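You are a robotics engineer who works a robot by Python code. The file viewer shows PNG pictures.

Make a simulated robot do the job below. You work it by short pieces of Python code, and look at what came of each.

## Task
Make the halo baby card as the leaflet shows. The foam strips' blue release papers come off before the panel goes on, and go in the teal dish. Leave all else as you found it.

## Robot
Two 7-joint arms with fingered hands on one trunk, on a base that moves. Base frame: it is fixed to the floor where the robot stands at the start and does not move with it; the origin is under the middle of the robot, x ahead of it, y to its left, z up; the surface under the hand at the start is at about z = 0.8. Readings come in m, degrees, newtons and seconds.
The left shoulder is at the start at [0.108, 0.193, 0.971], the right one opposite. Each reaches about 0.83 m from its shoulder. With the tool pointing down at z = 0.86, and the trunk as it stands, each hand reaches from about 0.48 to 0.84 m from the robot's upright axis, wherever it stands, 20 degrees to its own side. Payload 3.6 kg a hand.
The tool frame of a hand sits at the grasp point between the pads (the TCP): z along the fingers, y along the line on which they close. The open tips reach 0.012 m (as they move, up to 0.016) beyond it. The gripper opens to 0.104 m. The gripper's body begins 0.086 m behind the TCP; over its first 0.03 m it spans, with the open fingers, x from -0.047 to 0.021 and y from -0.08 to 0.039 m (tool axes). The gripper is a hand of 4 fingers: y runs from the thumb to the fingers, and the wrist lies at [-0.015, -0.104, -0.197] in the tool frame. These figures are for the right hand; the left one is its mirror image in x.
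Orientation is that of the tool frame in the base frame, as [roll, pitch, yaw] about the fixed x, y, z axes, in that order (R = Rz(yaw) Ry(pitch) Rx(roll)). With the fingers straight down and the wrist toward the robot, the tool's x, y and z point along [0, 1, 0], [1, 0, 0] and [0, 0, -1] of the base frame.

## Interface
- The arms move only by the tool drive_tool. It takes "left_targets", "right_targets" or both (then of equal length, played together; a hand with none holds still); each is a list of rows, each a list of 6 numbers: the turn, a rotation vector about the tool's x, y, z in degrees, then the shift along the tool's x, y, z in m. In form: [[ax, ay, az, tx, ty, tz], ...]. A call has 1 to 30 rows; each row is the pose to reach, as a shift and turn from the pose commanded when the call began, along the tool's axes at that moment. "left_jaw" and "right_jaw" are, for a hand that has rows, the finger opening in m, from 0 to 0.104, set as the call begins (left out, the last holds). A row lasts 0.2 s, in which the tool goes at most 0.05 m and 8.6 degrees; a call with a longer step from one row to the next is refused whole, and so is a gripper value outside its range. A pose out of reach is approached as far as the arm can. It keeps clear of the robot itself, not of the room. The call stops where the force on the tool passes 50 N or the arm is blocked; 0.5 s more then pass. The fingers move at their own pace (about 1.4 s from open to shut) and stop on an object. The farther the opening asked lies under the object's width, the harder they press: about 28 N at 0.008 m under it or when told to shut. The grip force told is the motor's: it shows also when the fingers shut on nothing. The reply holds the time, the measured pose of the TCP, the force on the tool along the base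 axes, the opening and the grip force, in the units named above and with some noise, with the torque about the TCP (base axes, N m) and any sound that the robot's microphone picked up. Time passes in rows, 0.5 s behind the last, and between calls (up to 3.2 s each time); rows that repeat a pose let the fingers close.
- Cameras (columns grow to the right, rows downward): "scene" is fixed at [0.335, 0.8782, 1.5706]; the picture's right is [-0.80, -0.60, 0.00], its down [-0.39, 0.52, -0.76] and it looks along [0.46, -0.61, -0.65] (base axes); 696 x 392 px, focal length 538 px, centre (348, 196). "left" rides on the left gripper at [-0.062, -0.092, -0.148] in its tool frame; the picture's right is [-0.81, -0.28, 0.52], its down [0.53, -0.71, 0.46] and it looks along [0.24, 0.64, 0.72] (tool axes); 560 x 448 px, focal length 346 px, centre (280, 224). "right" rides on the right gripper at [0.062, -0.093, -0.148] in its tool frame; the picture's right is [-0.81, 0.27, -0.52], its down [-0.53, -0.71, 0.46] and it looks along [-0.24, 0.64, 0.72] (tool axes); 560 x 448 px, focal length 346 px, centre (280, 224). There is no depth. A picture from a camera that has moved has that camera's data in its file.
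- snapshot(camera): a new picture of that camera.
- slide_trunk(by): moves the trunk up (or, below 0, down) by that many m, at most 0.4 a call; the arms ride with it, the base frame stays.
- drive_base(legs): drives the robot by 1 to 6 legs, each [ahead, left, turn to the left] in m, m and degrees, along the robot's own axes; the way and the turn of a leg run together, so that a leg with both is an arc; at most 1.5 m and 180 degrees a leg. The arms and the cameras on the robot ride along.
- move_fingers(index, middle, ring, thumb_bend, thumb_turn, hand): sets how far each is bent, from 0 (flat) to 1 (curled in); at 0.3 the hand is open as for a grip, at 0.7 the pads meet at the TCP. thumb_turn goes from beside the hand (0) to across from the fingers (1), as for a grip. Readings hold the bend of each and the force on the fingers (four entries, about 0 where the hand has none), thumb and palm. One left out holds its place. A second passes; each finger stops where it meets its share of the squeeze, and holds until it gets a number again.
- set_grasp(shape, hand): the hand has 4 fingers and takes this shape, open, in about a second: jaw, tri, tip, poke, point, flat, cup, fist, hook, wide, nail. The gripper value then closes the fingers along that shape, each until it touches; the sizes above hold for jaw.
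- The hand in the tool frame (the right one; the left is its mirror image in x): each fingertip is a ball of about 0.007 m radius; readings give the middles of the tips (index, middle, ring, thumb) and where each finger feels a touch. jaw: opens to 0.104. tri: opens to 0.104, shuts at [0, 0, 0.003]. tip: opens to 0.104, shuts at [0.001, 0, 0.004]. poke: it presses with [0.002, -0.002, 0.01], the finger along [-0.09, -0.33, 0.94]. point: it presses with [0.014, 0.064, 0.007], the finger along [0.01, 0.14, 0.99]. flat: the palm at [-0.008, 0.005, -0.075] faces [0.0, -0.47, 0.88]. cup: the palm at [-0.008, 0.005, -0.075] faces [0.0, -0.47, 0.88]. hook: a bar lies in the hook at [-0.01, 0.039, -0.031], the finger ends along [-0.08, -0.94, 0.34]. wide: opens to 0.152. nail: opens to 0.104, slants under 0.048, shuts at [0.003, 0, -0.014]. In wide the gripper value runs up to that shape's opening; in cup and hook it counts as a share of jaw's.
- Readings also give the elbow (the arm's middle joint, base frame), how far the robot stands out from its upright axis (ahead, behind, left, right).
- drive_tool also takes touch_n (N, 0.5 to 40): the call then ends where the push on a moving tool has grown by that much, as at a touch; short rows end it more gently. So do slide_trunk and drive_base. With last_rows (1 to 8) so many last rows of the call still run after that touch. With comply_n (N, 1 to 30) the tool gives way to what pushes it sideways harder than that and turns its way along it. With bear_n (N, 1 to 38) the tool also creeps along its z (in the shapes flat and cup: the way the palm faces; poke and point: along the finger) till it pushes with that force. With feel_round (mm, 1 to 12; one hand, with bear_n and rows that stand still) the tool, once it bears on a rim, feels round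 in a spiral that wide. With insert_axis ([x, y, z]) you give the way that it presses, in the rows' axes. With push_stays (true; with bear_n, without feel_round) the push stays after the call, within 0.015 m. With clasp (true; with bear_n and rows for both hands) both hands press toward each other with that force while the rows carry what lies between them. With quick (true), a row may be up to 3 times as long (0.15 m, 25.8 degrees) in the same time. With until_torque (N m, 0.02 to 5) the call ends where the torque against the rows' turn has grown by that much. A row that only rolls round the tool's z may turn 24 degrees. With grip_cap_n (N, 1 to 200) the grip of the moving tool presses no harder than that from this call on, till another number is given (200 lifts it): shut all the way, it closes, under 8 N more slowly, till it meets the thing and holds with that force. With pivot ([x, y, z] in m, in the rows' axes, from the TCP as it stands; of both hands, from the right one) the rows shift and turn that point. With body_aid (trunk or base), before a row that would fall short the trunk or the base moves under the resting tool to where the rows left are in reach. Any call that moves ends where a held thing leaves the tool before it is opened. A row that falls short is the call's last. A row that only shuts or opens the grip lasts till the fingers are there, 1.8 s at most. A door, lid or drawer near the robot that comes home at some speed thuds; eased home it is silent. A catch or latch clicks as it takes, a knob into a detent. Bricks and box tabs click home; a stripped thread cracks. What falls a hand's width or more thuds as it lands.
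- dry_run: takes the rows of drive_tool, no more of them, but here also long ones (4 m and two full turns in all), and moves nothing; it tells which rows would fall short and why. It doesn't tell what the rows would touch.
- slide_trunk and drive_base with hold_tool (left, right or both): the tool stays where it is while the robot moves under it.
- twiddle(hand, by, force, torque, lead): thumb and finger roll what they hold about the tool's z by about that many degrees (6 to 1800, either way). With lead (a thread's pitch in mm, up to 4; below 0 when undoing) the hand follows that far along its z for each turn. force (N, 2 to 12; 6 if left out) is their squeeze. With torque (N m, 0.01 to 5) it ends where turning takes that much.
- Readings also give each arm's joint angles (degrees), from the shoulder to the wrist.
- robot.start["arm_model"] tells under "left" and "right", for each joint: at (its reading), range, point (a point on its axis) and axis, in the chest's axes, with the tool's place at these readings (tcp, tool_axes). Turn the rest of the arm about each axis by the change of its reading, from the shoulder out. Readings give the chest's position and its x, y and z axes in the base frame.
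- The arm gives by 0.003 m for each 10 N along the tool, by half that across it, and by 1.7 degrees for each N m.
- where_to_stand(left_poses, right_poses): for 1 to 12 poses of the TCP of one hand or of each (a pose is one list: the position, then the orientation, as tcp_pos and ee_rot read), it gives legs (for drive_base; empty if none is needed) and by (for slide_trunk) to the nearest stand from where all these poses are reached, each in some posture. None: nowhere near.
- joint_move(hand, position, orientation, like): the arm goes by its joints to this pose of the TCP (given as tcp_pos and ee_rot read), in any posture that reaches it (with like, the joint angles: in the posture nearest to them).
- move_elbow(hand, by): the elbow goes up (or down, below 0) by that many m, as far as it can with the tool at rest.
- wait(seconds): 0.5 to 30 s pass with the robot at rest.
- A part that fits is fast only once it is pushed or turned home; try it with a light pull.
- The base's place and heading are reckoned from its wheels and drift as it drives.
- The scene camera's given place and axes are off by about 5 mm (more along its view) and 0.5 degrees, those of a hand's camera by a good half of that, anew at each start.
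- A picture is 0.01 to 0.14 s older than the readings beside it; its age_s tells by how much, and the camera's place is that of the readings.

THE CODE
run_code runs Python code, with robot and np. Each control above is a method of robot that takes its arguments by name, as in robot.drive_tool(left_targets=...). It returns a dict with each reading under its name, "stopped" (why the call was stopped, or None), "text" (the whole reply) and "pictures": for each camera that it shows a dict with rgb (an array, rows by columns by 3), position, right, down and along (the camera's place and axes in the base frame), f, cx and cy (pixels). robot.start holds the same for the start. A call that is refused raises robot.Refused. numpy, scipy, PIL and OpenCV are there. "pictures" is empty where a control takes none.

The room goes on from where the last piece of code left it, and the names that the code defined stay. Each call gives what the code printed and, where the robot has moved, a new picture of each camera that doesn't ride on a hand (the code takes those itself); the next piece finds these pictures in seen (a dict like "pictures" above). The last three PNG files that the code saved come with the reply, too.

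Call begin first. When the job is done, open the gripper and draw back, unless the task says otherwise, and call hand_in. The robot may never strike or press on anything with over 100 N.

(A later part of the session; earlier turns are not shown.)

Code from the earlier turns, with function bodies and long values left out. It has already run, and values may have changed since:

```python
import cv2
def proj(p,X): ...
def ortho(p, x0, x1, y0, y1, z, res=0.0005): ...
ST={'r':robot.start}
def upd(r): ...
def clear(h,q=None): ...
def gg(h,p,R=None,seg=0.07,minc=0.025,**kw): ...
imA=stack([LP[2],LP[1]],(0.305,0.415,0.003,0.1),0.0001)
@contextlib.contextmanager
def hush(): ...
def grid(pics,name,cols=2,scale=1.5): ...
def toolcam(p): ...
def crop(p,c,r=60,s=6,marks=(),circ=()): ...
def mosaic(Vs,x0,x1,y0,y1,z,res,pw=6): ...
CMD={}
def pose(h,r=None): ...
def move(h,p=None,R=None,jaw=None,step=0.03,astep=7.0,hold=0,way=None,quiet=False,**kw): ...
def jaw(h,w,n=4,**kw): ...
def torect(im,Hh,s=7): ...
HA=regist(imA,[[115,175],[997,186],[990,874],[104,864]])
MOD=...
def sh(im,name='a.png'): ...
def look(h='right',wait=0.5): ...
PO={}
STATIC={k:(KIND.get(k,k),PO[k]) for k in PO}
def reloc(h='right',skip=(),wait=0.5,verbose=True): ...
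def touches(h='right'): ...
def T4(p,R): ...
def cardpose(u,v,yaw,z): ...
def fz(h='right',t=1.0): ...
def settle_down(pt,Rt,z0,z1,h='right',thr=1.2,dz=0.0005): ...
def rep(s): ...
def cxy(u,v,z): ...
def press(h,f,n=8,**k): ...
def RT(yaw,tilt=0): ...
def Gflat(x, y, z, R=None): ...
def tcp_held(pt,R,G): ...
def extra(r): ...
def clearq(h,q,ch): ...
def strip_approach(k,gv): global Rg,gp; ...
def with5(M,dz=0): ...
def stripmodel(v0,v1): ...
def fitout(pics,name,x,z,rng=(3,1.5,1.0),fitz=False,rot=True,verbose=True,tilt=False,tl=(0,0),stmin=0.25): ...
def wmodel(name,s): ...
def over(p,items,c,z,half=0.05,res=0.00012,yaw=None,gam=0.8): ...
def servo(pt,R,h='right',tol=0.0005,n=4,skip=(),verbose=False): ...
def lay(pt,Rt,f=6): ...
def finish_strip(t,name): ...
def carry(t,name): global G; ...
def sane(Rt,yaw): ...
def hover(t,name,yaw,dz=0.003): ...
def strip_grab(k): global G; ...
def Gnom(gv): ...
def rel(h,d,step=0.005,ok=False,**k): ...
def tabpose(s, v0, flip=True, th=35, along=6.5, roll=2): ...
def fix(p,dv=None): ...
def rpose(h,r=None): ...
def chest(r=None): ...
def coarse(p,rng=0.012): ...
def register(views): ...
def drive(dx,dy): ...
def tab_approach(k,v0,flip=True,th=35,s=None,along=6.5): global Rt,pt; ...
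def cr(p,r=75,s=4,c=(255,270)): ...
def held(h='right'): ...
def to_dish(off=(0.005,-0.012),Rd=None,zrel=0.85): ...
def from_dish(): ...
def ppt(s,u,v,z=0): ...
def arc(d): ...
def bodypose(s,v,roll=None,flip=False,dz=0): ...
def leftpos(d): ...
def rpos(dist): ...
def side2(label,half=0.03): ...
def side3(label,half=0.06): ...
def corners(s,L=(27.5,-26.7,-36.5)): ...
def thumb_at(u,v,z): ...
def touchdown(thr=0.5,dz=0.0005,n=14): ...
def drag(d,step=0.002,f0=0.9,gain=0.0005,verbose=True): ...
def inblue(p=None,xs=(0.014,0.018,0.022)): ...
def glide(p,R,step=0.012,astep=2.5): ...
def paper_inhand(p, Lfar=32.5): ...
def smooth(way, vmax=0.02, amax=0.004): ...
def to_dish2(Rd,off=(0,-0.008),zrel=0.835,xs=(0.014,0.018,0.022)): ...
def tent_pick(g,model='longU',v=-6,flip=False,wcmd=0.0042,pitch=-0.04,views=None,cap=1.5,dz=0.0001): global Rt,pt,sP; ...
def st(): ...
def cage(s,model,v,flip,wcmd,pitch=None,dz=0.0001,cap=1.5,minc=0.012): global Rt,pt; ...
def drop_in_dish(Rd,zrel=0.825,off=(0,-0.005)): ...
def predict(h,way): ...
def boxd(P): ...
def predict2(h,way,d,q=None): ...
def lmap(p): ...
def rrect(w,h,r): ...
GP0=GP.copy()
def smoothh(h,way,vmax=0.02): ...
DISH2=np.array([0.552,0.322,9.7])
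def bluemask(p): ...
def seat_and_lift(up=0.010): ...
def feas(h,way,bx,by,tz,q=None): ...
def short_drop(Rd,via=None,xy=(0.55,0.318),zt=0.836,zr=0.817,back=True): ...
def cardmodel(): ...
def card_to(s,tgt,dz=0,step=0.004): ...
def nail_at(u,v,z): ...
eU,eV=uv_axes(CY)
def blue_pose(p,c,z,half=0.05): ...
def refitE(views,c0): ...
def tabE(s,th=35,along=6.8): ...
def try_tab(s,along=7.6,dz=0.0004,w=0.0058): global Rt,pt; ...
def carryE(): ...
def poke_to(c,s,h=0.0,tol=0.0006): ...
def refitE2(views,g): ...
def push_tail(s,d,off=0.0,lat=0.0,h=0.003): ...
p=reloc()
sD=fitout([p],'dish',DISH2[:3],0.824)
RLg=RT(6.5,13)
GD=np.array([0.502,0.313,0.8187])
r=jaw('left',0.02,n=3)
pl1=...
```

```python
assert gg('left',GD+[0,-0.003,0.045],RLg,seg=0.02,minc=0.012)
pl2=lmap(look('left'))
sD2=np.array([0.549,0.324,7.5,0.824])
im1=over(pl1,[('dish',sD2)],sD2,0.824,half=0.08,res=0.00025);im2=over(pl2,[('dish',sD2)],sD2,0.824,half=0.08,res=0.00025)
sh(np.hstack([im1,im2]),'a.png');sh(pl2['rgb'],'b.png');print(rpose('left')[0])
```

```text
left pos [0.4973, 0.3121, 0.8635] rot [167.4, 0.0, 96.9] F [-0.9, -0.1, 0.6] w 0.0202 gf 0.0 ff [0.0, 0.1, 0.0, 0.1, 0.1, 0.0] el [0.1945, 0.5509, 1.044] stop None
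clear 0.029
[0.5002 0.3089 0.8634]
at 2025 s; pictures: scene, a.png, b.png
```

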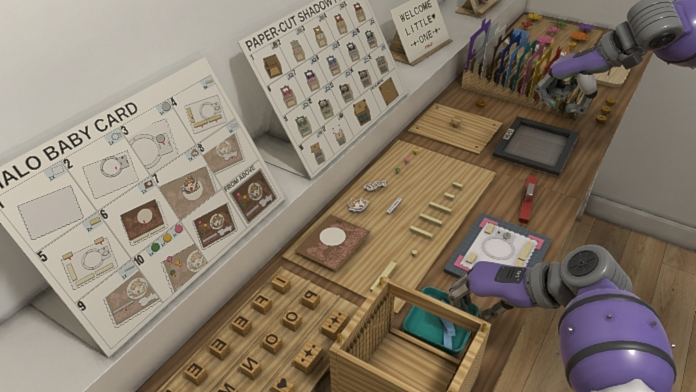

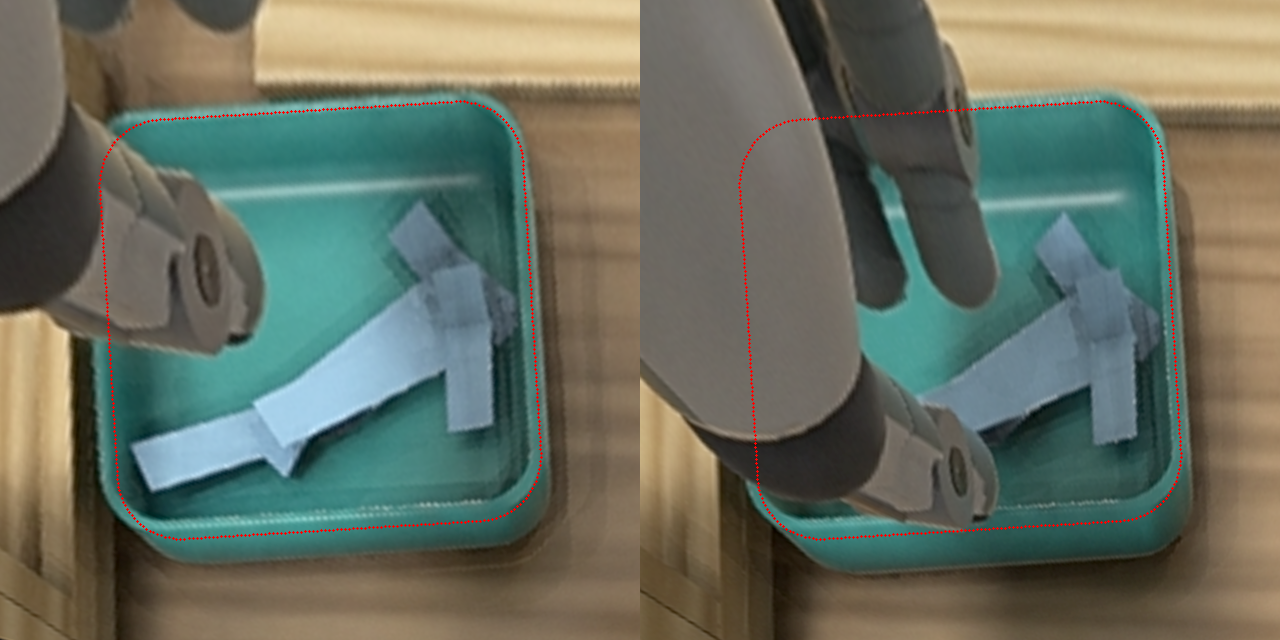

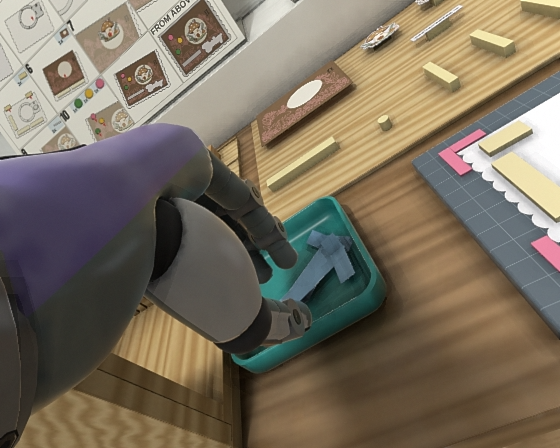

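```python
GD=np.array([0.5035,0.3135,0.8187])
r=move('left',GD+[0,0,0.025],RLg,step=0.01)
r=move('left',GD,RLg,step=0.005,touch_n=3.0);print(r['stopped'],clear('left'))
touches('left')
if not r['stopped']:
    r=jaw('left',0.0,n=7,grip_cap_n=15);touches('left')
pl3=look('left');sh(pl3['rgb'],'b.png')
```

```text
left pos [0.5002, 0.3144, 0.8416] rot [167.5, 0.0, 96.9] F [0.3, 0.2, 0.2] w 0.0202 gf 0.0 ff [0.0, 0.1, 0.0, 0.0, 0.1, 0.1] el [0.1907, 0.5529, 1.0417] stop None
left pos [0.5003, 0.3154, 0.817] rot [167.4, 0.0, 96.9] F [-0.1, 0.9, -0.3] w 0.0202 gf 0.0 ff [0.0, 0.0, 0.0, 0.0, 0.1, 0.0] el [0.1936, 0.5473, 1.0293] stop None
None 0.02377982505884526
w 0.0202 gf 0.0 ff [0.0, 0.0, 0.0, 0.0, 0.1, 0.0] touch None tips [[-0.0057, 0.0171, 0.0036], [0.0004, -0.0177, 0.0029]] F [-0.1, 0.9, -0.3] None
w 0.0 gf 14.8 ff [7.8, 3.3, 2.7, 0.1, 13.9, 0.0] touch [[-0.0065, 0.001, 0.0038], [0.0106, 0.0001, 0.0022], [0.0262, -0.0009, -0.001], [0.0001, -0.0034, 0.004]] tips [[-0.006, 0.005, 0.0042], [-0.0013, -0.0083, 0.0035]] F [-0.1, 0.0, 0.0] None
at 2030 s; pictures: scene, b.png
```

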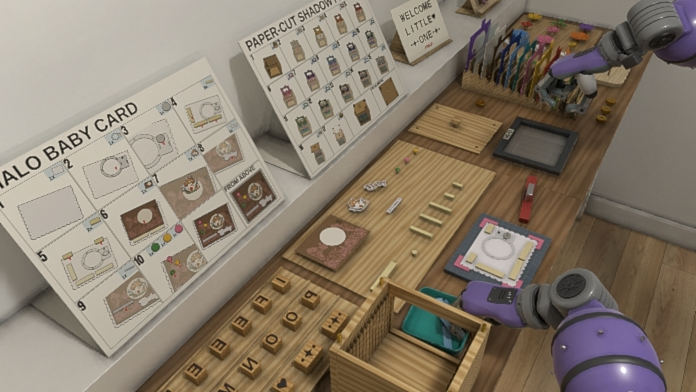

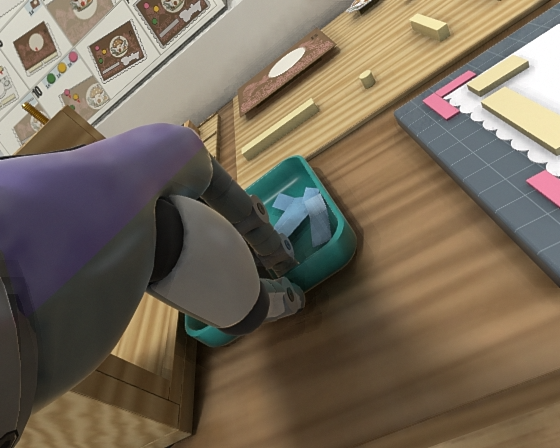

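```python
r=move('left',GD+[0,0,0.008],RLg,step=0.003);touches('left')
a=look('left')
RLq2=RT(6.5,10)
smoothh('left',[(GD+[-0.004,-0.022,0.025],RLq2)],vmax=0.01);touches('left')
b=look('left')
grid([a,b],'a.png',2,1.3)
predict('left',[(GD+[-0.012,-0.025,0.21],RLq2),([0.44,0.55,1.04],RT(5.5,10)),(GP0+[0,0.005,0.21],RT(5.5,10)),(GP0+[0,0,0.05],RT(5.5,10)),(GP0,RT(5.5,10))])
```

```text
left pos [0.4995, 0.3157, 0.8255] rot [167.5, 0.0, 96.8] F [-0.2, -1.4, -0.2] w 0.0 gf 14.8 ff [7.7, 3.5, 2.8, 0.0, 14.4, 0.0] el [0.1912, 0.5495, 1.0364] stop None
w 0.0 gf 14.8 ff [7.7, 3.5, 2.8, 0.0, 14.4, 0.0] touch [[-0.0073, 0.0009, 0.003], [0.0092, 0.0, 0.0016], [0.0267, 0.0003, -0.0017], [-0.0009, -0.0024, 0.0042]] tips [[-0.006, 0.005, 0.0042], [-0.0013, -0.0083, 0.0035]] F [-0.2, -1.4, -0.2] None
w 0.0 gf 15.1 ff [9.2, 3.0, 1.6, 0.1, 13.7, 0.0] touch [[-0.0065, 0.0022, 0.0028], [0.0101, -0.0005, 0.0022], [0.027, -0.0015, -0.0002], [0.0005, -0.0016, 0.0045]] tips [[-0.0059, 0.0057, 0.004], [-0.0011, -0.0073, 0.0028]] F [-0.5, 0.3, -1.1] None
[0.491 0.288 1.029] err 0.0000 clear 0.045 elbow [0.253 0.539 1.101] [ 95.  58. -52. 135.  46. -98.  69.]
[0.44 0.55 1.04] err 0.0000 clear 0.121 elbow [0.015 0.589 1.221] [ 85. 110. -54. 120.  82. -44.  27.]
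[0.428 0.668 1.029] err 0.0000 clear 0.135 elbow [0.012 0.59  1.213] [ 89. 110. -63.  97. 105. -41.  -7.]
[0.428 0.664 0.869] err 0.0000 clear 0.074 elbow [0.045 0.599 1.184] [ 84. 102. -85.  95. 105. -14. -12.]
[0.428 0.664 0.819] err 0.0000 clear 0.072 elbow [0.064 0.601 1.164] [ 86.  97. -94.  90. 115.  -7. -22.]
at 2033 s; pictures: scene, a.png
```

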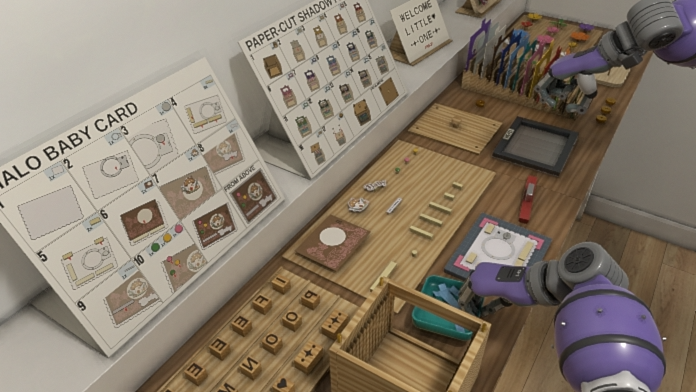

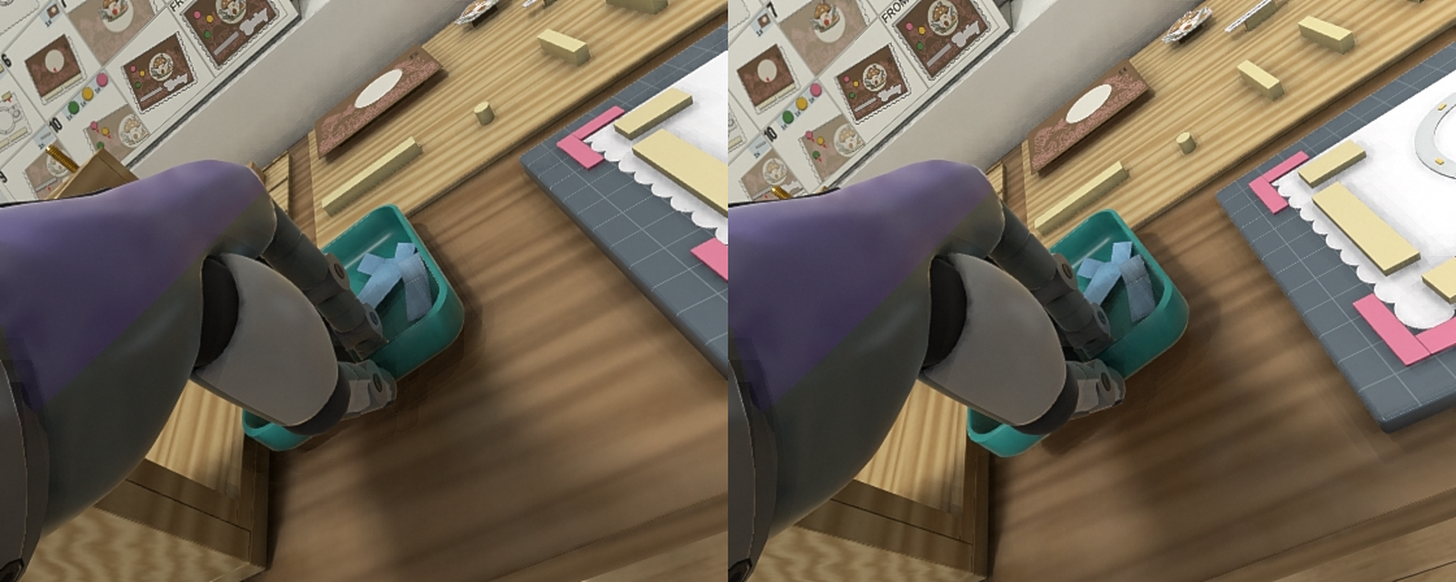

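```python
RL5=RT(5.5,10)
smoothh('left',[(GD+[-0.012,-0.025,0.22],RLq2)],vmax=0.018);touches('left');a=look('left',0)
assert ST['r']['left_grip_force']>10 and ST['r']['left_finger forces'][1]>0.5
smoothh('left',[([0.44,0.55,1.045],RL5),(GP0+[0,0.005,0.22],RL5)],vmax=0.022);touches('left')
b=lmap(look('left'))
grid([a,b],'a.png',2,1.3)
```

```text
w 0.0 gf 14.7 ff [10.8, 2.4, 2.2, 0.0, 15.3, 0.0] touch [[-0.0083, 0.0013, 0.0033], [0.0107, -0.0008, 0.0015], [0.0262, -0.0017, -0.0016], [-0.0011, -0.0031, 0.0043]] tips [[-0.0084, 0.0051, 0.0046], [-0.0005, -0.0076, 0.0029]] F [0.7, -0.7, -0.6] None
w 0.0 gf 15.0 ff [11.5, 2.3, 2.7, 0.1, 16.5, 0.0] touch [[-0.0095, -0.0013, 0.0035], [0.011, -0.0011, 0.0026], [0.0273, 0.0001, -0.0014], [-0.0012, -0.0042, 0.0038]] tips [[-0.0103, 0.0029, 0.0039], [-0.0005, -0.0089, 0.0029]] F [-0.1, 0.2, -0.8] None
at 2043 s; pictures: scene, a.png
```

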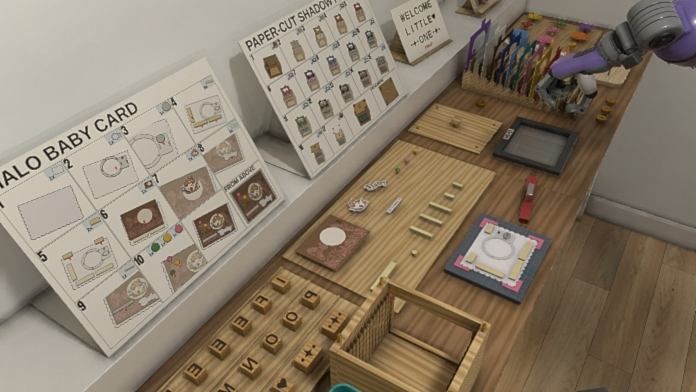

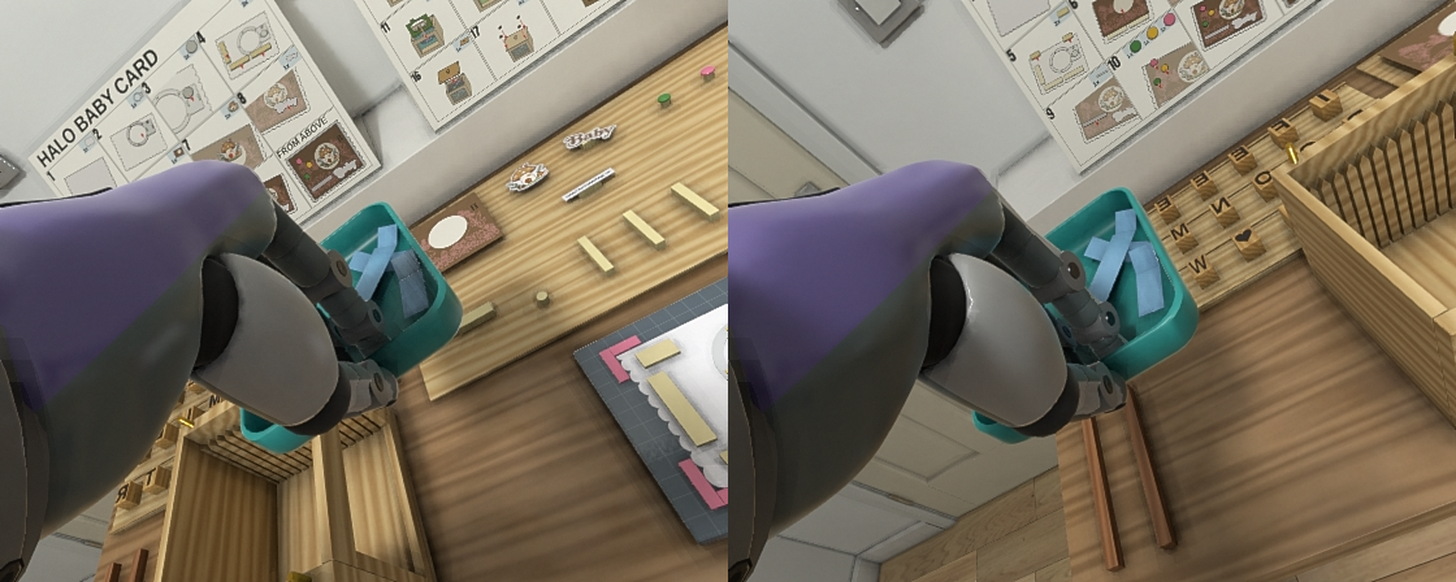

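```python
def onplane(p,uv,z):
    d=np.array(p['along'])+np.array(p['right'])*(uv[0]-p['cx'])/p['f']+np.array(p['down'])*(uv[1]-p['cy'])/p['f'];return p['position']+d*(z-p['position'][2])/d[2]
print([onplane(b,uv,0.805).round(3) for uv in [(310,298),(340,419),(300,437)]])
smoothh('left',[(GP0+[0,0.0,0.045],RL5)],vmax=0.02);touches('left')
c=lmap(look('left',0));sh(c['rgb'],'a.png')
# dish tilt: fit rim in this picture
for uv in [(300,145),(357,222)]: print(onplane(c,uv,pose('left')[0][2]+0.005).round(3))
```

```text
[array([0.593, 0.757, 0.805]), array([0.44 , 0.751, 0.805]), array([0.435, 0.801, 0.805])]
w 0.0 gf 15.4 ff [10.9, 2.2, 2.5, 0.0, 15.7, 0.0] touch [[-0.0099, -0.0012, 0.0034], [0.0115, -0.0006, 0.0027], [0.0269, 0.0001, -0.0011], [-0.0021, -0.0041, 0.0042]] tips [[-0.0102, 0.0035, 0.0035], [-0.0028, -0.009, 0.0033]] F [-0.5, 0.2, -0.6] None
[0.54  0.63  0.869]
[0.444 0.613 0.869]
at 2046 s; pictures: scene, a.png
```

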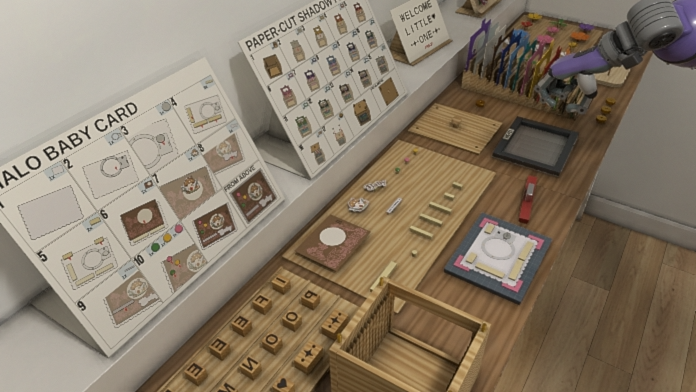

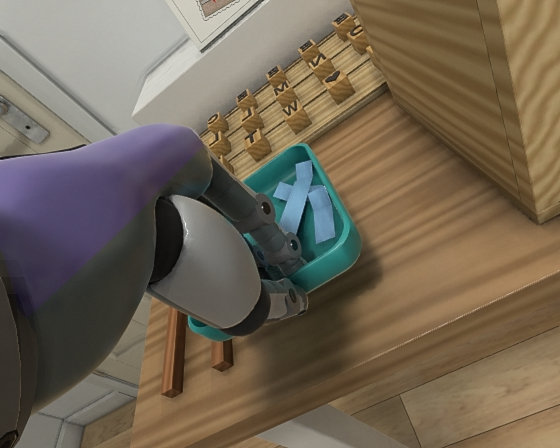

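```python
RL6=RT(5.5,8)
smoothh('left',[(GP0+[0.001,0.0,0.012],RL6)],vmax=0.012)
r=move('left',GP0+[0.001,0,-0.012],RL6,step=0.002,touch_n=2.5);print(r['stopped']);touches('left')
a=look('left');print(rpose('left')[0]);sh(a['rgb'],'a.png')
```

```text
left pos [0.4251, 0.6658, 0.8177] rot [172.2, 0.1, 95.7] F [0.5, -0.7, 0.4] w 0.0 gf 15.1 ff [11.1, 2.3, 2.5, 0.0, 15.8, 0.0] el [0.0637, 0.6025, 1.1625] stop stopped in row 10 (left hand): the force on the tool changed by as much as was asked; the commanded pose now lies on the row's line, as far along as the tool got
stopped in row 10 (left hand): the force on the tool changed by as much as was asked; the commanded pose now lies on the row's line, as far along as the tool got
w 0.0 gf 15.1 ff [11.1, 2.3, 2.5, 0.0, 15.8, 0.0] touch [[-0.0099, -0.0011, 0.0026], [0.011, -0.001, 0.0029], [0.0265, -0.001, -0.0018], [-0.0021, -0.0041, 0.0037]] tips [[-0.0102, 0.0035, 0.0035], [-0.0028, -0.009, 0.0033]] F [0.5, -0.7, 0.4] stopped in row 10 (left hand): the force on the tool changed by as much as was asked; the commanded pose now lies on the row's line, as far along as the tool got
[0.4288 0.6643 0.8165]
at 2051 s; pictures: scene, a.png
```

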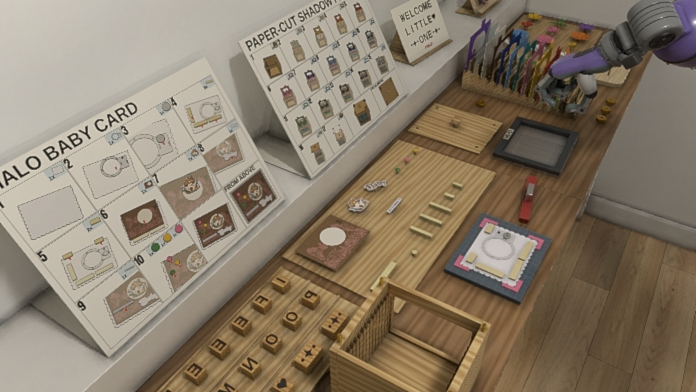

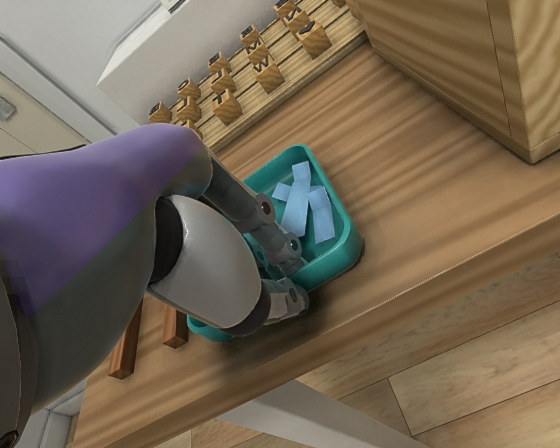

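```python
pc,Rc=pose('left')
r=move('left',pc+[0,0,-0.005],Rc,step=0.001,touch_n=3.5,quiet=True);r=upd(robot.wait(seconds=0.7));print(r['left_mean force'],rpose('left')[0])
```

```text
left pos [0.4237, 0.6671, 0.8164] rot [172.2, 0.1, 95.7] F [-0.3, -0.6, 0.2] w 0.0 gf 14.7 ff [11.9, 2.9, 2.4, 0.0, 17.2, 0.0] el [0.0629, 0.6017, 1.1632] stop stopped in row 3 (left hand): the force on the tool changed by as much as was asked; the commanded pose now lies on the row's line, as far along as the tool got
[-0.23, -0.05, 0.81] [0.4285 0.6643 0.8164]
at 2053 s; pictures: scene
```

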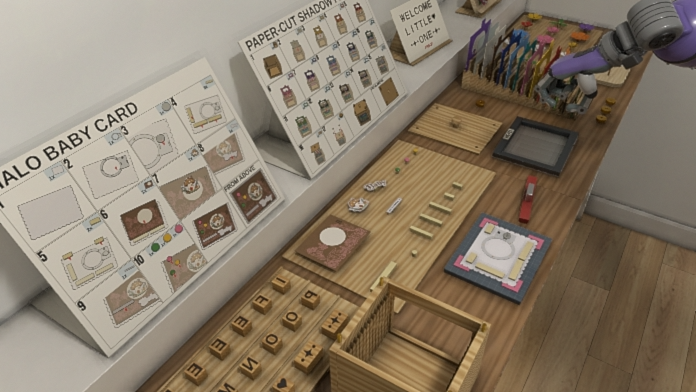

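```python
r=jaw('left',0.02,n=6,grip_cap_n=200);print(extra(r)[1:]);touches('left')
pc,Rc=pose('left')
r=move('left',pc+[0,0,0.04],Rc,step=0.006,touch_n=4);
assert gg('left',GP0+[-0.01,0.03,0.12],RT(-10,10),seg=0.05)
c=lmap(look('left'))
sD3=np.array([0.4765,0.671,5.5,0.824])
sh(over(c,[('dish',sD3)],sD3,0.824,half=0.09,res=0.0003),'b.png');sh(c['rgb'],'a.png')
```

```text
[]
w 0.0195 gf 0.0 ff [0.1, 0.0, 0.0, 0.1, 0.0, 0.0] touch None tips [[-0.0054, 0.0168, 0.0045], [0.0006, -0.0179, 0.003]] F [0.5, 0.4, -1.2] None
left pos [0.4233, 0.6657, 0.8557] rot [172.1, 0.1, 95.7] F [0.0, -0.5, 0.0] w 0.0195 gf 0.0 ff [0.0, 0.1, 0.0, 0.0, 0.0, 0.0] el [0.0496, 0.5982, 1.177] stop None
left pos [0.413, 0.6958, 0.9397] rot [169.9, -0.1, 80.3] F [0.4, 1.0, 0.3] w 0.0195 gf 0.0 ff [0.0, 0.0, 0.0, 0.0, 0.1, 0.1] el [0.0302, 0.5989, 1.1743] stop None
clear 0.140
at 2060 s; pictures: scene, b.png, a.png
```

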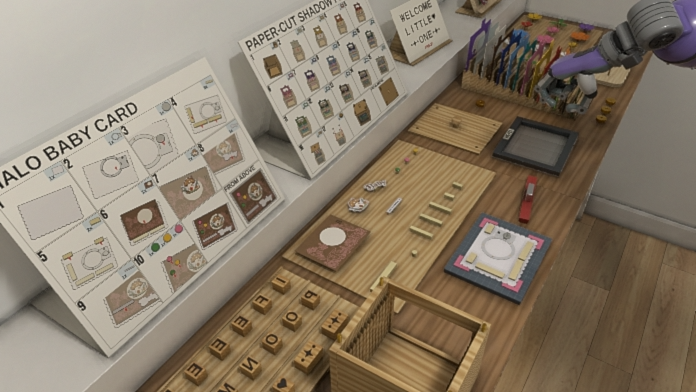

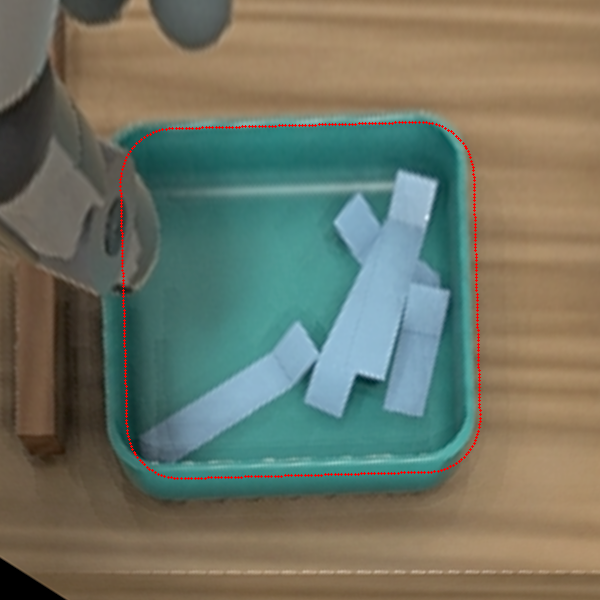

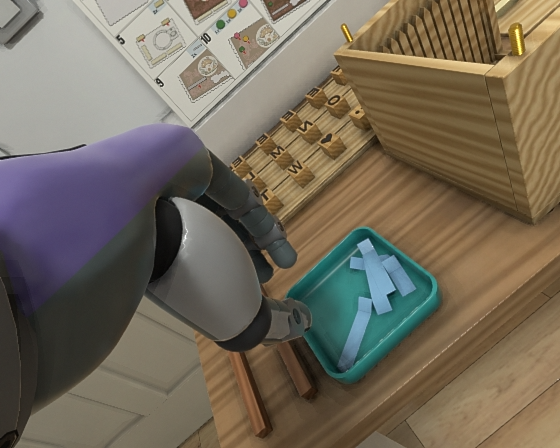

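```python
assert gg('left',[0.36,0.72,1.08],RT(20,5),seg=0.1)
assert gg('left',[0.265,0.72,1.19],RT(50),seg=0.1)
drive(0.066,0.125)
r=upd(robot.slide_trunk(by=-0.06));CMD.clear();print(r['trunk travel left (down, up)'],r['stopped'])
assert gg('right',[0.60,0.05,0.96],RT(10),seg=0.1)
register([([0.57,0.06,0.92],RT(10)),([0.58,0.09,0.88],RT(50))])
print(STATIC.keys(),PO)
```

```text
left pos [0.354, 0.722, 1.0788] rot [175.0, 0.0, 110.4] F [0.4, 0.2, 0.9] w 0.0195 gf 0.0 ff [0.0, 0.0, 0.1, 0.0, 0.0, 0.1] el [-0.0264, 0.5733, 1.2455] stop None
clear 0.251
left pos [0.2588, 0.7228, 1.1918] rot [179.8, 0.3, 140.4] F [-0.3, -1.0, 0.4] w 0.0195 gf 0.0 ff [0.1, 0.0, 0.0, 0.0, 0.0, 0.0] el [-0.071, 0.5197, 1.3112] stop None
clear 0.368
[0.0606, 0.2208, 0.3] None
[-0.33, 0.206] None
right pos [0.599, 0.0546, 0.959] rot [179.8, 0.2, 100.2] F [0.3, -0.9, -0.4] w 0.0207 gf 0.0 ff [0.0, 0.1, 0.1, 0.1, 0.0, 0.1] el [0.3616, -0.1746, 0.9882] stop None
clear 0.309
coarse [0.001 0.    0.   ] fine [ 0.  -1.1  0.8] [ 0.08 -0.15 -0.01]
coarse [ 0.    -0.001  0.   ] fine [ 0.  -1.1 -0.5] [ 0.04 -0.12 -0.05]
OFF [ 0.0011 -0.0013  0.    ] [ 0.      0.     -0.3459]
camfit n 1996 d [ 0.66 -1.52 -0.55  0.11 -0.06 -0.44] sd [0.16 0.2  0.16] tool [0.5791 0.0881 0.8791] cmd [0.5792 0.0876 0.8798]
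dict_keys(['panel', 'sent', 'green', 'pink', 'yellow', 'pinkc', 'peg', 'bedge', 'cardall']) {'ring': array([0.6845, 0.3029, 4.085 , 0.8163]), 'L0': array([0.6895, 0.1581, 4.1898, 0.8197]), 'L1': array([0.6927, 0.1133, 4.1229, 0.8198]), 'L2': array([0.696 , 0.0685, 4.1044, 0.8197]), 'S0': array([0.6999, 0.0237, 4.0287, 0.8197]), 'S1': array([ 0.703 , -0.0212,  4.0532,  0.8197]), 'panel': array([0.8154, 0.2873, 4.3057, 0.816 ]), 'sent': array([0.7775, 0.1244, 4.1203, 0.8161]), 'green': array([0.8406, 0.0138, 4.    , 0.817 ]), 'pink': array([ 0.8438, -0.0311,  4.    ,  0.8177]), 'yellow': array([ 0.8469, -0.0758,  4.    ,  0.8177]), 'coin': array([ 0.7059, -0.0557,  4.    ,  0.8072]), 'pinkc': array([0.5375, 0.1174, 4.0788, 0.8131]), 'card': array([0.5375, 0.1173, 4.0053, 0.8122]), 'peg': array([0.6706, 0.2169, 4.    , 0.8153]), 'bedge': array([0.6387, 0.1052, 4.1506, 0.8053]), 'E': array([ 0.7026, -0.0213,  4.2056,  0.8201]), 'paperE': array([ 0.6941, -0.001 ,  9.7082,  0.8059])}
at 2074 s; pictures: scene
```

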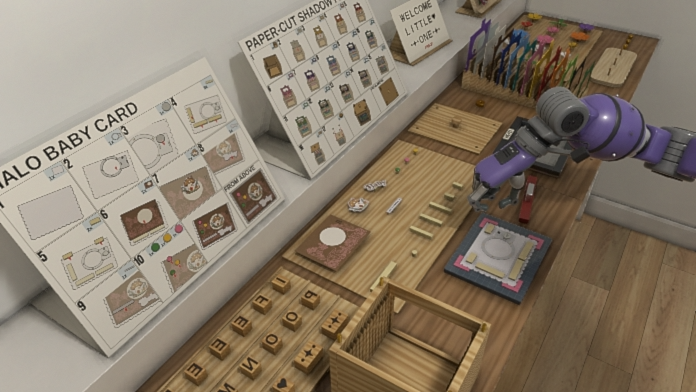

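```python
pcard=[reloc(verbose=False)]
with hush(): assert gg('right',[0.60,0.12,0.88],RT(15),seg=0.1)
pcard.append(reloc(verbose=False))
with hush(): assert gg('right',[0.60,0.15,0.88],RT(-15),seg=0.1)
pcard.append(reloc(verbose=False))
m=mosaic(pcard,0.46,0.62,0.02,0.22,0.814,0.00025)
sh(m,'a.png')
ppan=[]
for pp,RR in [([0.78,0.24,0.90],RT(10)),([0.80,0.27,0.90],RT(40)),([0.80,0.33,0.90],RT(-10))]:
    with hush(): ok=gg('right',pp,RR,seg=0.1)
    print(ok,clear('right'))
    if ok: ppan.append(reloc(verbose=True))
grid(ppan,'b.png',2,1.4)
sh(torect(imA,HA),'c.png')
```

```text
True 0.14444244807950662
camfit n 661 d [ 0.13  0.4   1.57 -0.31  0.12 -0.6 ] sd [0.26 0.3  0.3 ] tool [0.7816 0.2408 0.8993] cmd [0.7803 0.2399 0.8994]
True 0.1568521538429606
camfit n 407 d [-0.16  0.23  0.94 -0.41  0.15  0.23] sd [0.29 0.34 0.44] tool [0.7974 0.269  0.8998] cmd [0.8  0.27 0.9 ]
NOT MOVED: right hand would fall short: row 4, 5, 6 (row 4: the arm is stretched; short by 0.006 m and 5.0 degrees; no clear posture reaches the last pose from here; it does with the base 0.1 m ahead and 0.0 to the left; it does with the tool turned by [17.0, -24.0, 0.0] degrees about the base axes; with body_aid the robot looks for a place from which the rows are in reach)
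False 0.15657513773154907
at 2086 s; pictures: scene, a.png, b.png, c.png
```

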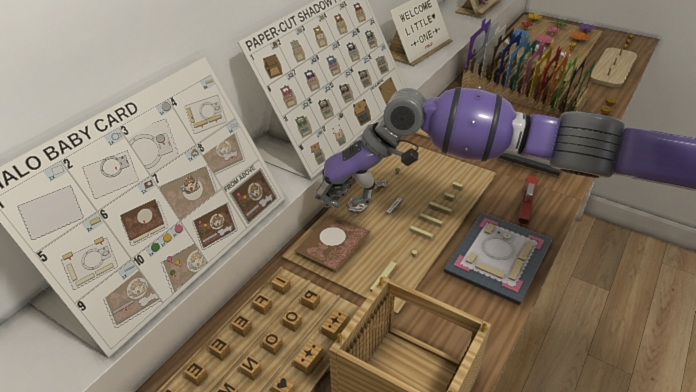

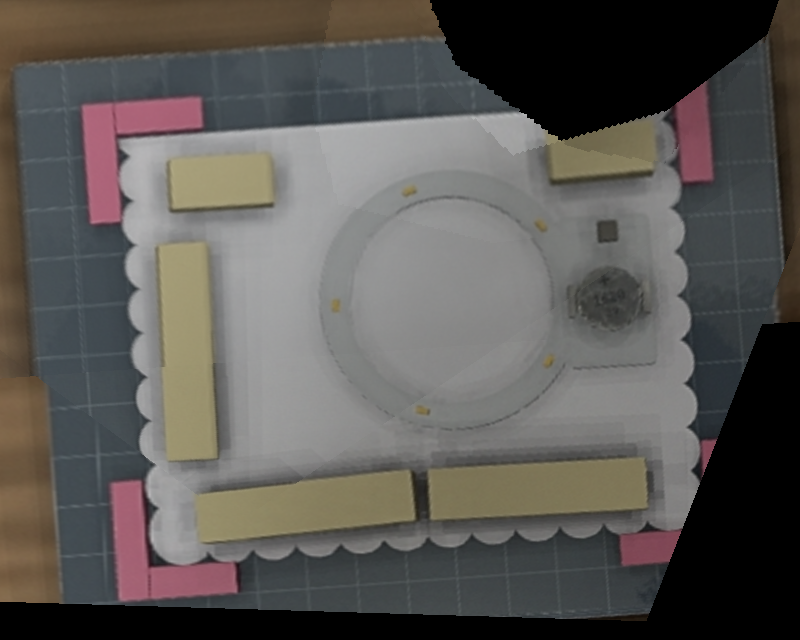

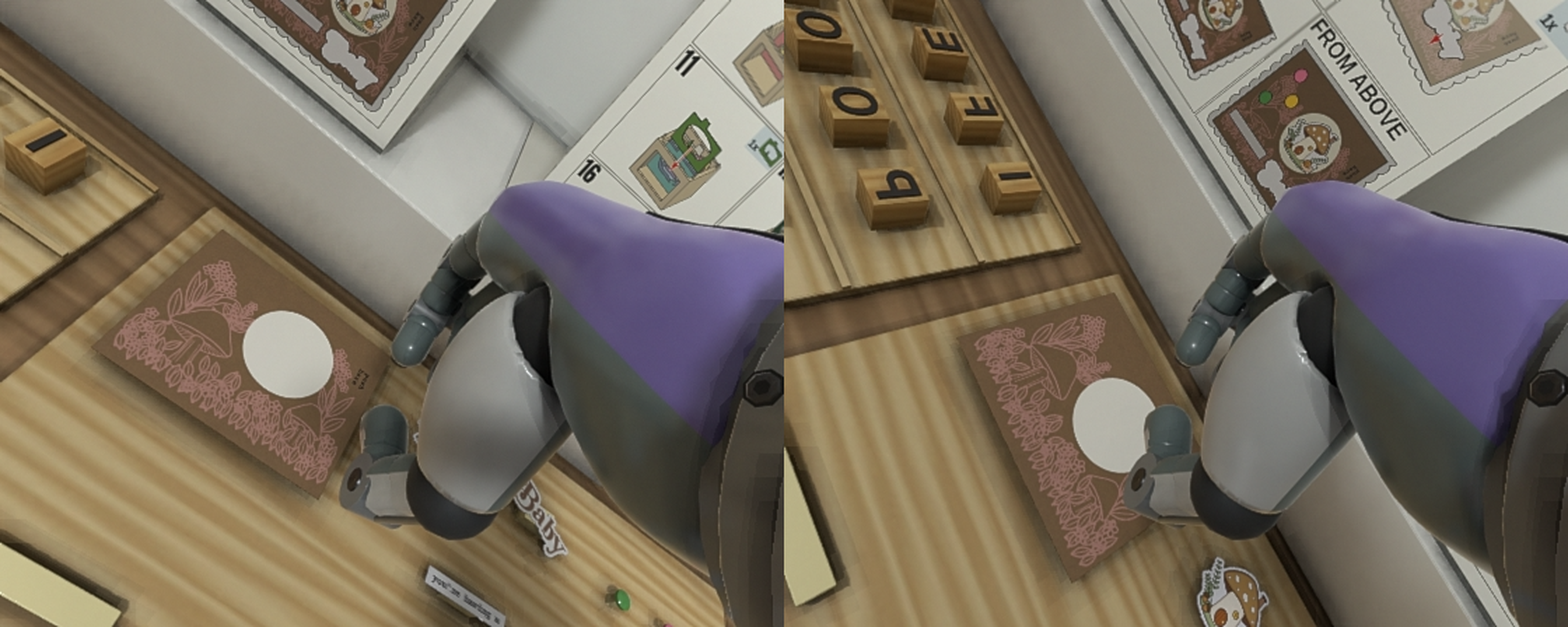

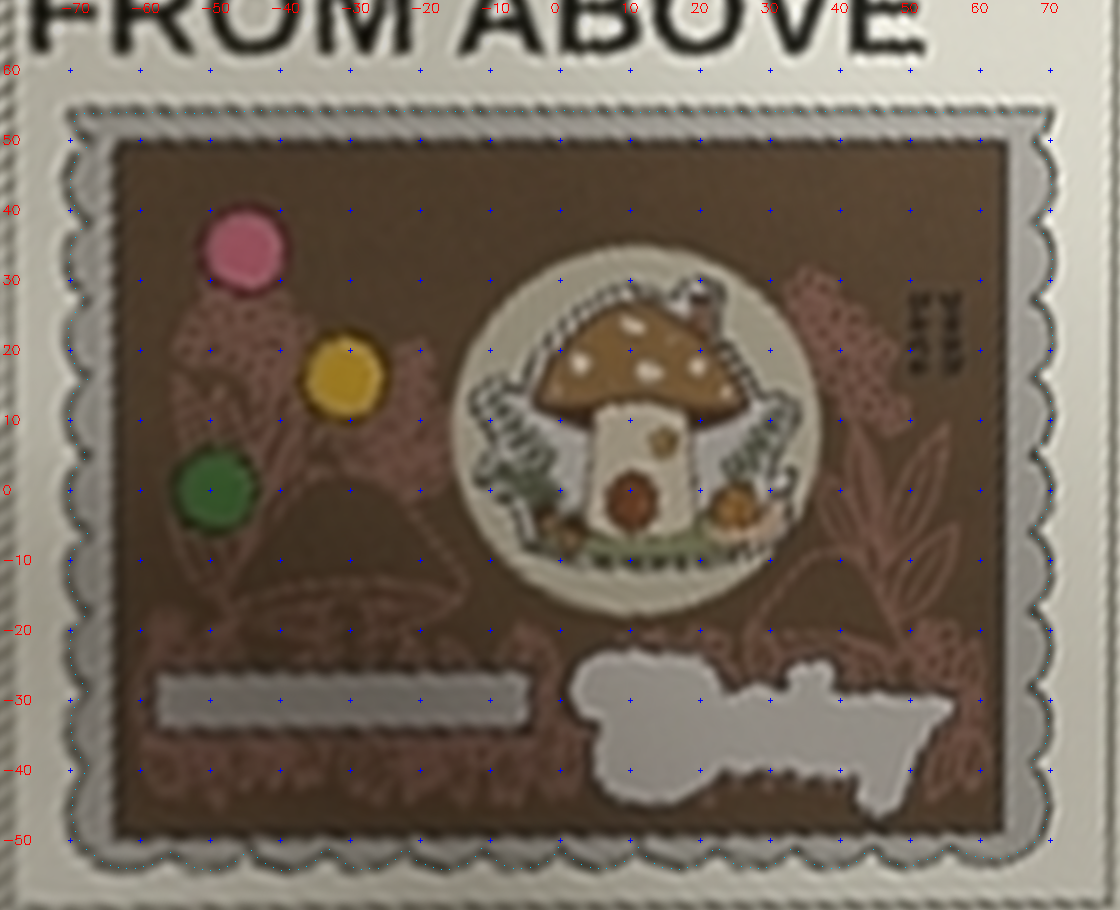

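```python
im=[ortho(q,0.80,0.98,0.16,0.42,0.7995,0.0004) for q in ppan]
for k in range(2):
    I=im[k].copy()
    for x in np.arange(0.80,0.98,0.02): cv2.putText(I,'%.2f'%x,(2,int((0.98-x)/0.0004)),0,0.4,(255,0,0));cv2.line(I,(35,int((0.98-x)/0.0004)),(45,int((0.98-x)/0.0004)),(255,0,0))
    for y in np.arange(0.18,0.42,0.04): cv2.putText(I,'%.2f'%y,(int((0.42-y)/0.0004),12),0,0.4,(0,0,255))
    im[k]=I
sh(np.hstack(im),'a.png')
q=ppan[0]
for uv in [(100,72),(200,165),(270,228)]: print('base?',onplane(q,uv,0.7995).round(4))
sh(np.hstack([cv2.resize(ppan[0]['rgb'][0:300,0:400],None,fx=2,fy=2,interpolation=cv2.INTER_CUBIC),cv2.resize(ppan[1]['rgb'][0:300,100:500],None,fx=2,fy=2,interpolation=cv2.INTER_CUBIC)]),'b.png')
```

```text
base? [0.9097 0.4562 0.7995]
base? [0.9036 0.3347 0.7995]
base? [0.9012 0.2457 0.7995]
at 2086 s; pictures: a.png, b.png
```

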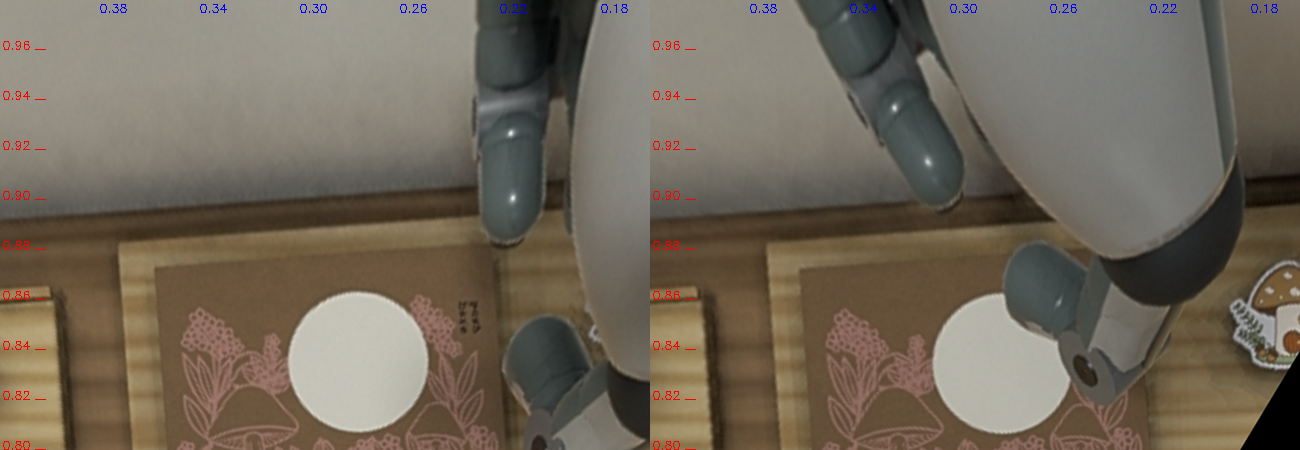

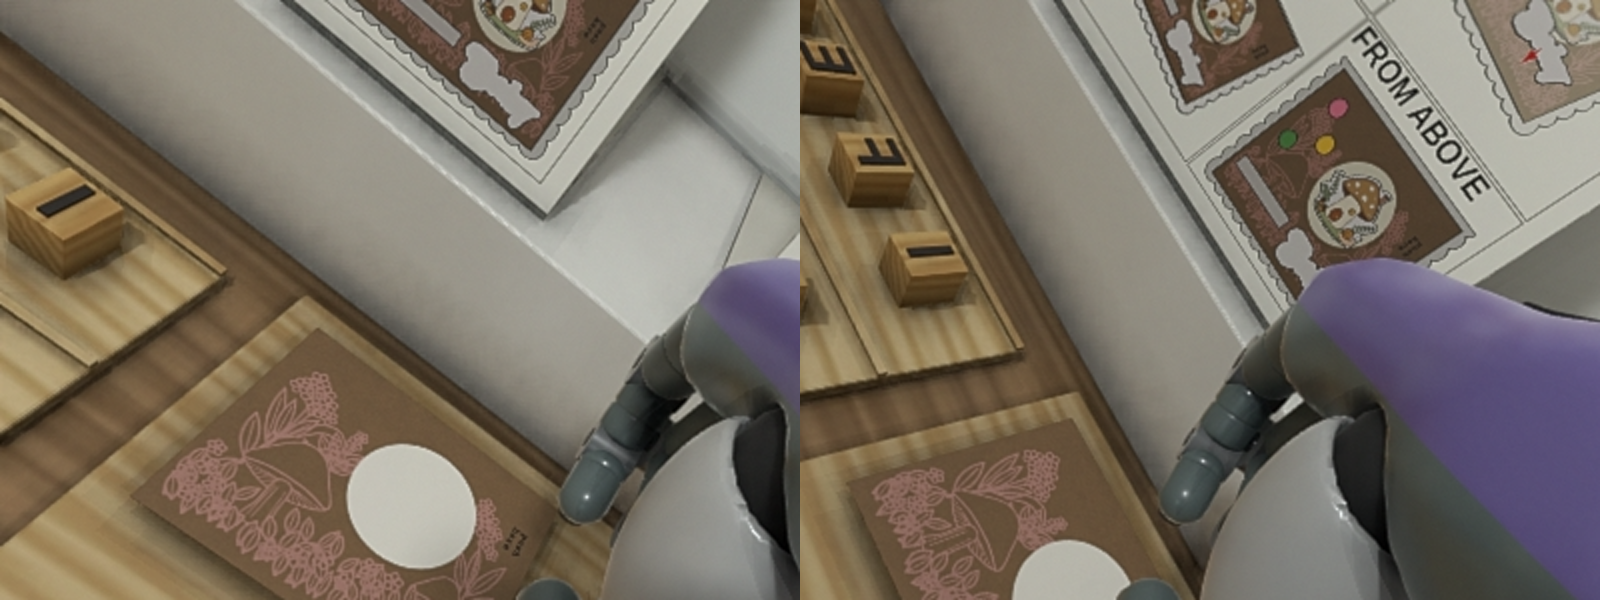

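```python
def onvert(p,uv,P0,n):
    d=np.array(p['along'])+np.array(p['right'])*(uv[0]-p['cx'])/p['f']+np.array(p['down'])*(uv[1]-p['cy'])/p['f'];return p['position']+d*((P0-p['position'])@n)/(d@n)
SILL=np.array([0.9015,0.287,0.8])
for uv in [(125,0),(320,165)]: print(onvert(ppan[0],uv,SILL,eV).round(4))
print(onvert(ppan[1],(100+(1250-800)/2,335/2),SILL,eV).round(4))
sP=fitout(ppan,'panel',PO['panel'][:3],0.816,fitz=True);print(sP)
with hush(): assert gg('right',[0.72,0.22,0.92],RT(4.3),seg=0.1)
r=upd(robot.set_grasp(shape='jaw',hand='right'))
for w in (0.104,0.099,0.095):
    r=jaw('right',w,n=4,grip_cap_n=200);print(w,r['right_grip_width'],r['right_fingertips'],r['right_bend'])
r=jaw('right',0.104,n=4)
p=look();sh(p['rgb'],'a.png')
```

```text
[0.8912 0.4338 0.8911]
[0.9037 0.2556 0.8906]
[0.8978 0.3399 0.8929]
fit panel [0.8154 0.2873 4.1032 0.8159] n 958 med 0.22
[0.8154 0.2873 4.1032 0.8159]
0.104 0.1031 [[0.0061, 0.0573, 0.0031], [-0.0111, 0.0591, 0.0038], [-0.0281, 0.0596, 0.0004], [0.0001, -0.0599, 0.002]] [0.31, 0.3, 0.3, 0.3, 0.97]
0.099 0.0972 [[0.0057, 0.056, 0.0038], [-0.0101, 0.0563, 0.0039], [-0.0272, 0.0571, -0.0001], [0.0003, -0.0568, 0.0024]] [0.32, 0.32, 0.32, 0.33, 0.97]
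0.095 0.0952 [[0.0056, 0.0502, 0.0056], [-0.0109, 0.0554, 0.003], [-0.0265, 0.0556, -0.0002], [-0.0004, -0.0547, 0.0028]] [0.35, 0.33, 0.33, 0.34, 0.98]
at 2093 s; pictures: scene, a.png
```

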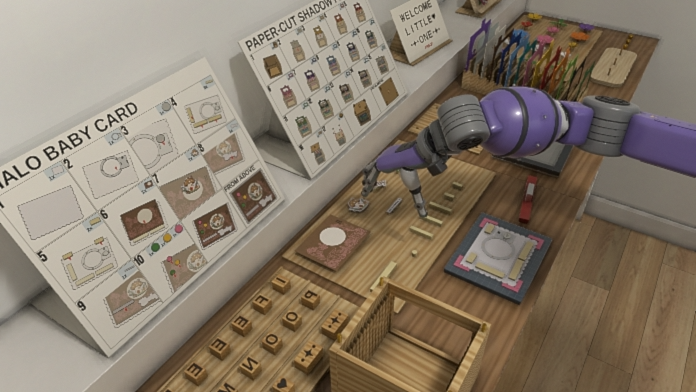

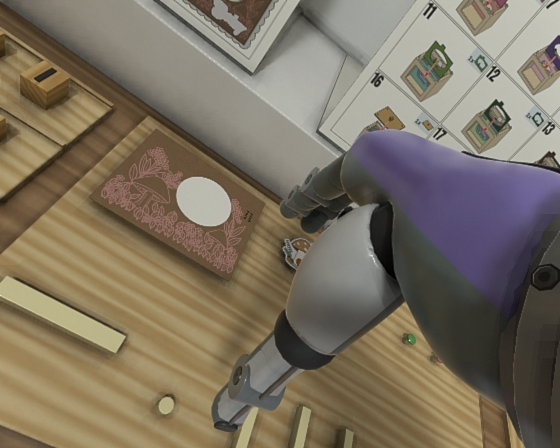

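```python
tc=toolcam(p)
def ontool(uv,x):
    d=np.array(tc['along'])+np.array(tc['right'])*(uv[0]-tc['cx'])/tc['f']+np.array(tc['down'])*(uv[1]-tc['cy'])/tc['f'];return tc['position']+d*(x-tc['position'][0])/d[0]
tp=proj(tc,p['tips']);print(tp,p['tips'])
def mark(p,c,r,s,pts):
    im=crop(p,c,r,s);im=np.clip(255*(im/255.)**0.6,0,255).astype(np.uint8)
    for q in pts: cv2.circle(im,(int((q[0]-c[0]+r)*s),int((q[1]-c[1]+r)*s)),3,(255,0,0),-1)
    return im
sh(np.hstack([mark(p,(310,195),50,7,tp),mark(p,(250,385),50,7,tp)]),'a.png')
```

```text
[[290.8732 206.8037]
 [310.7298 223.4767]
 [332.4345 232.9584]
 [231.005  407.5105]] [[ 0.006   0.0596  0.0024]
 [-0.0113  0.0584  0.0035]
 [-0.0267  0.0591  0.0001]
 [-0.0004 -0.0598  0.0019]]
at 2093 s; pictures: a.png
```

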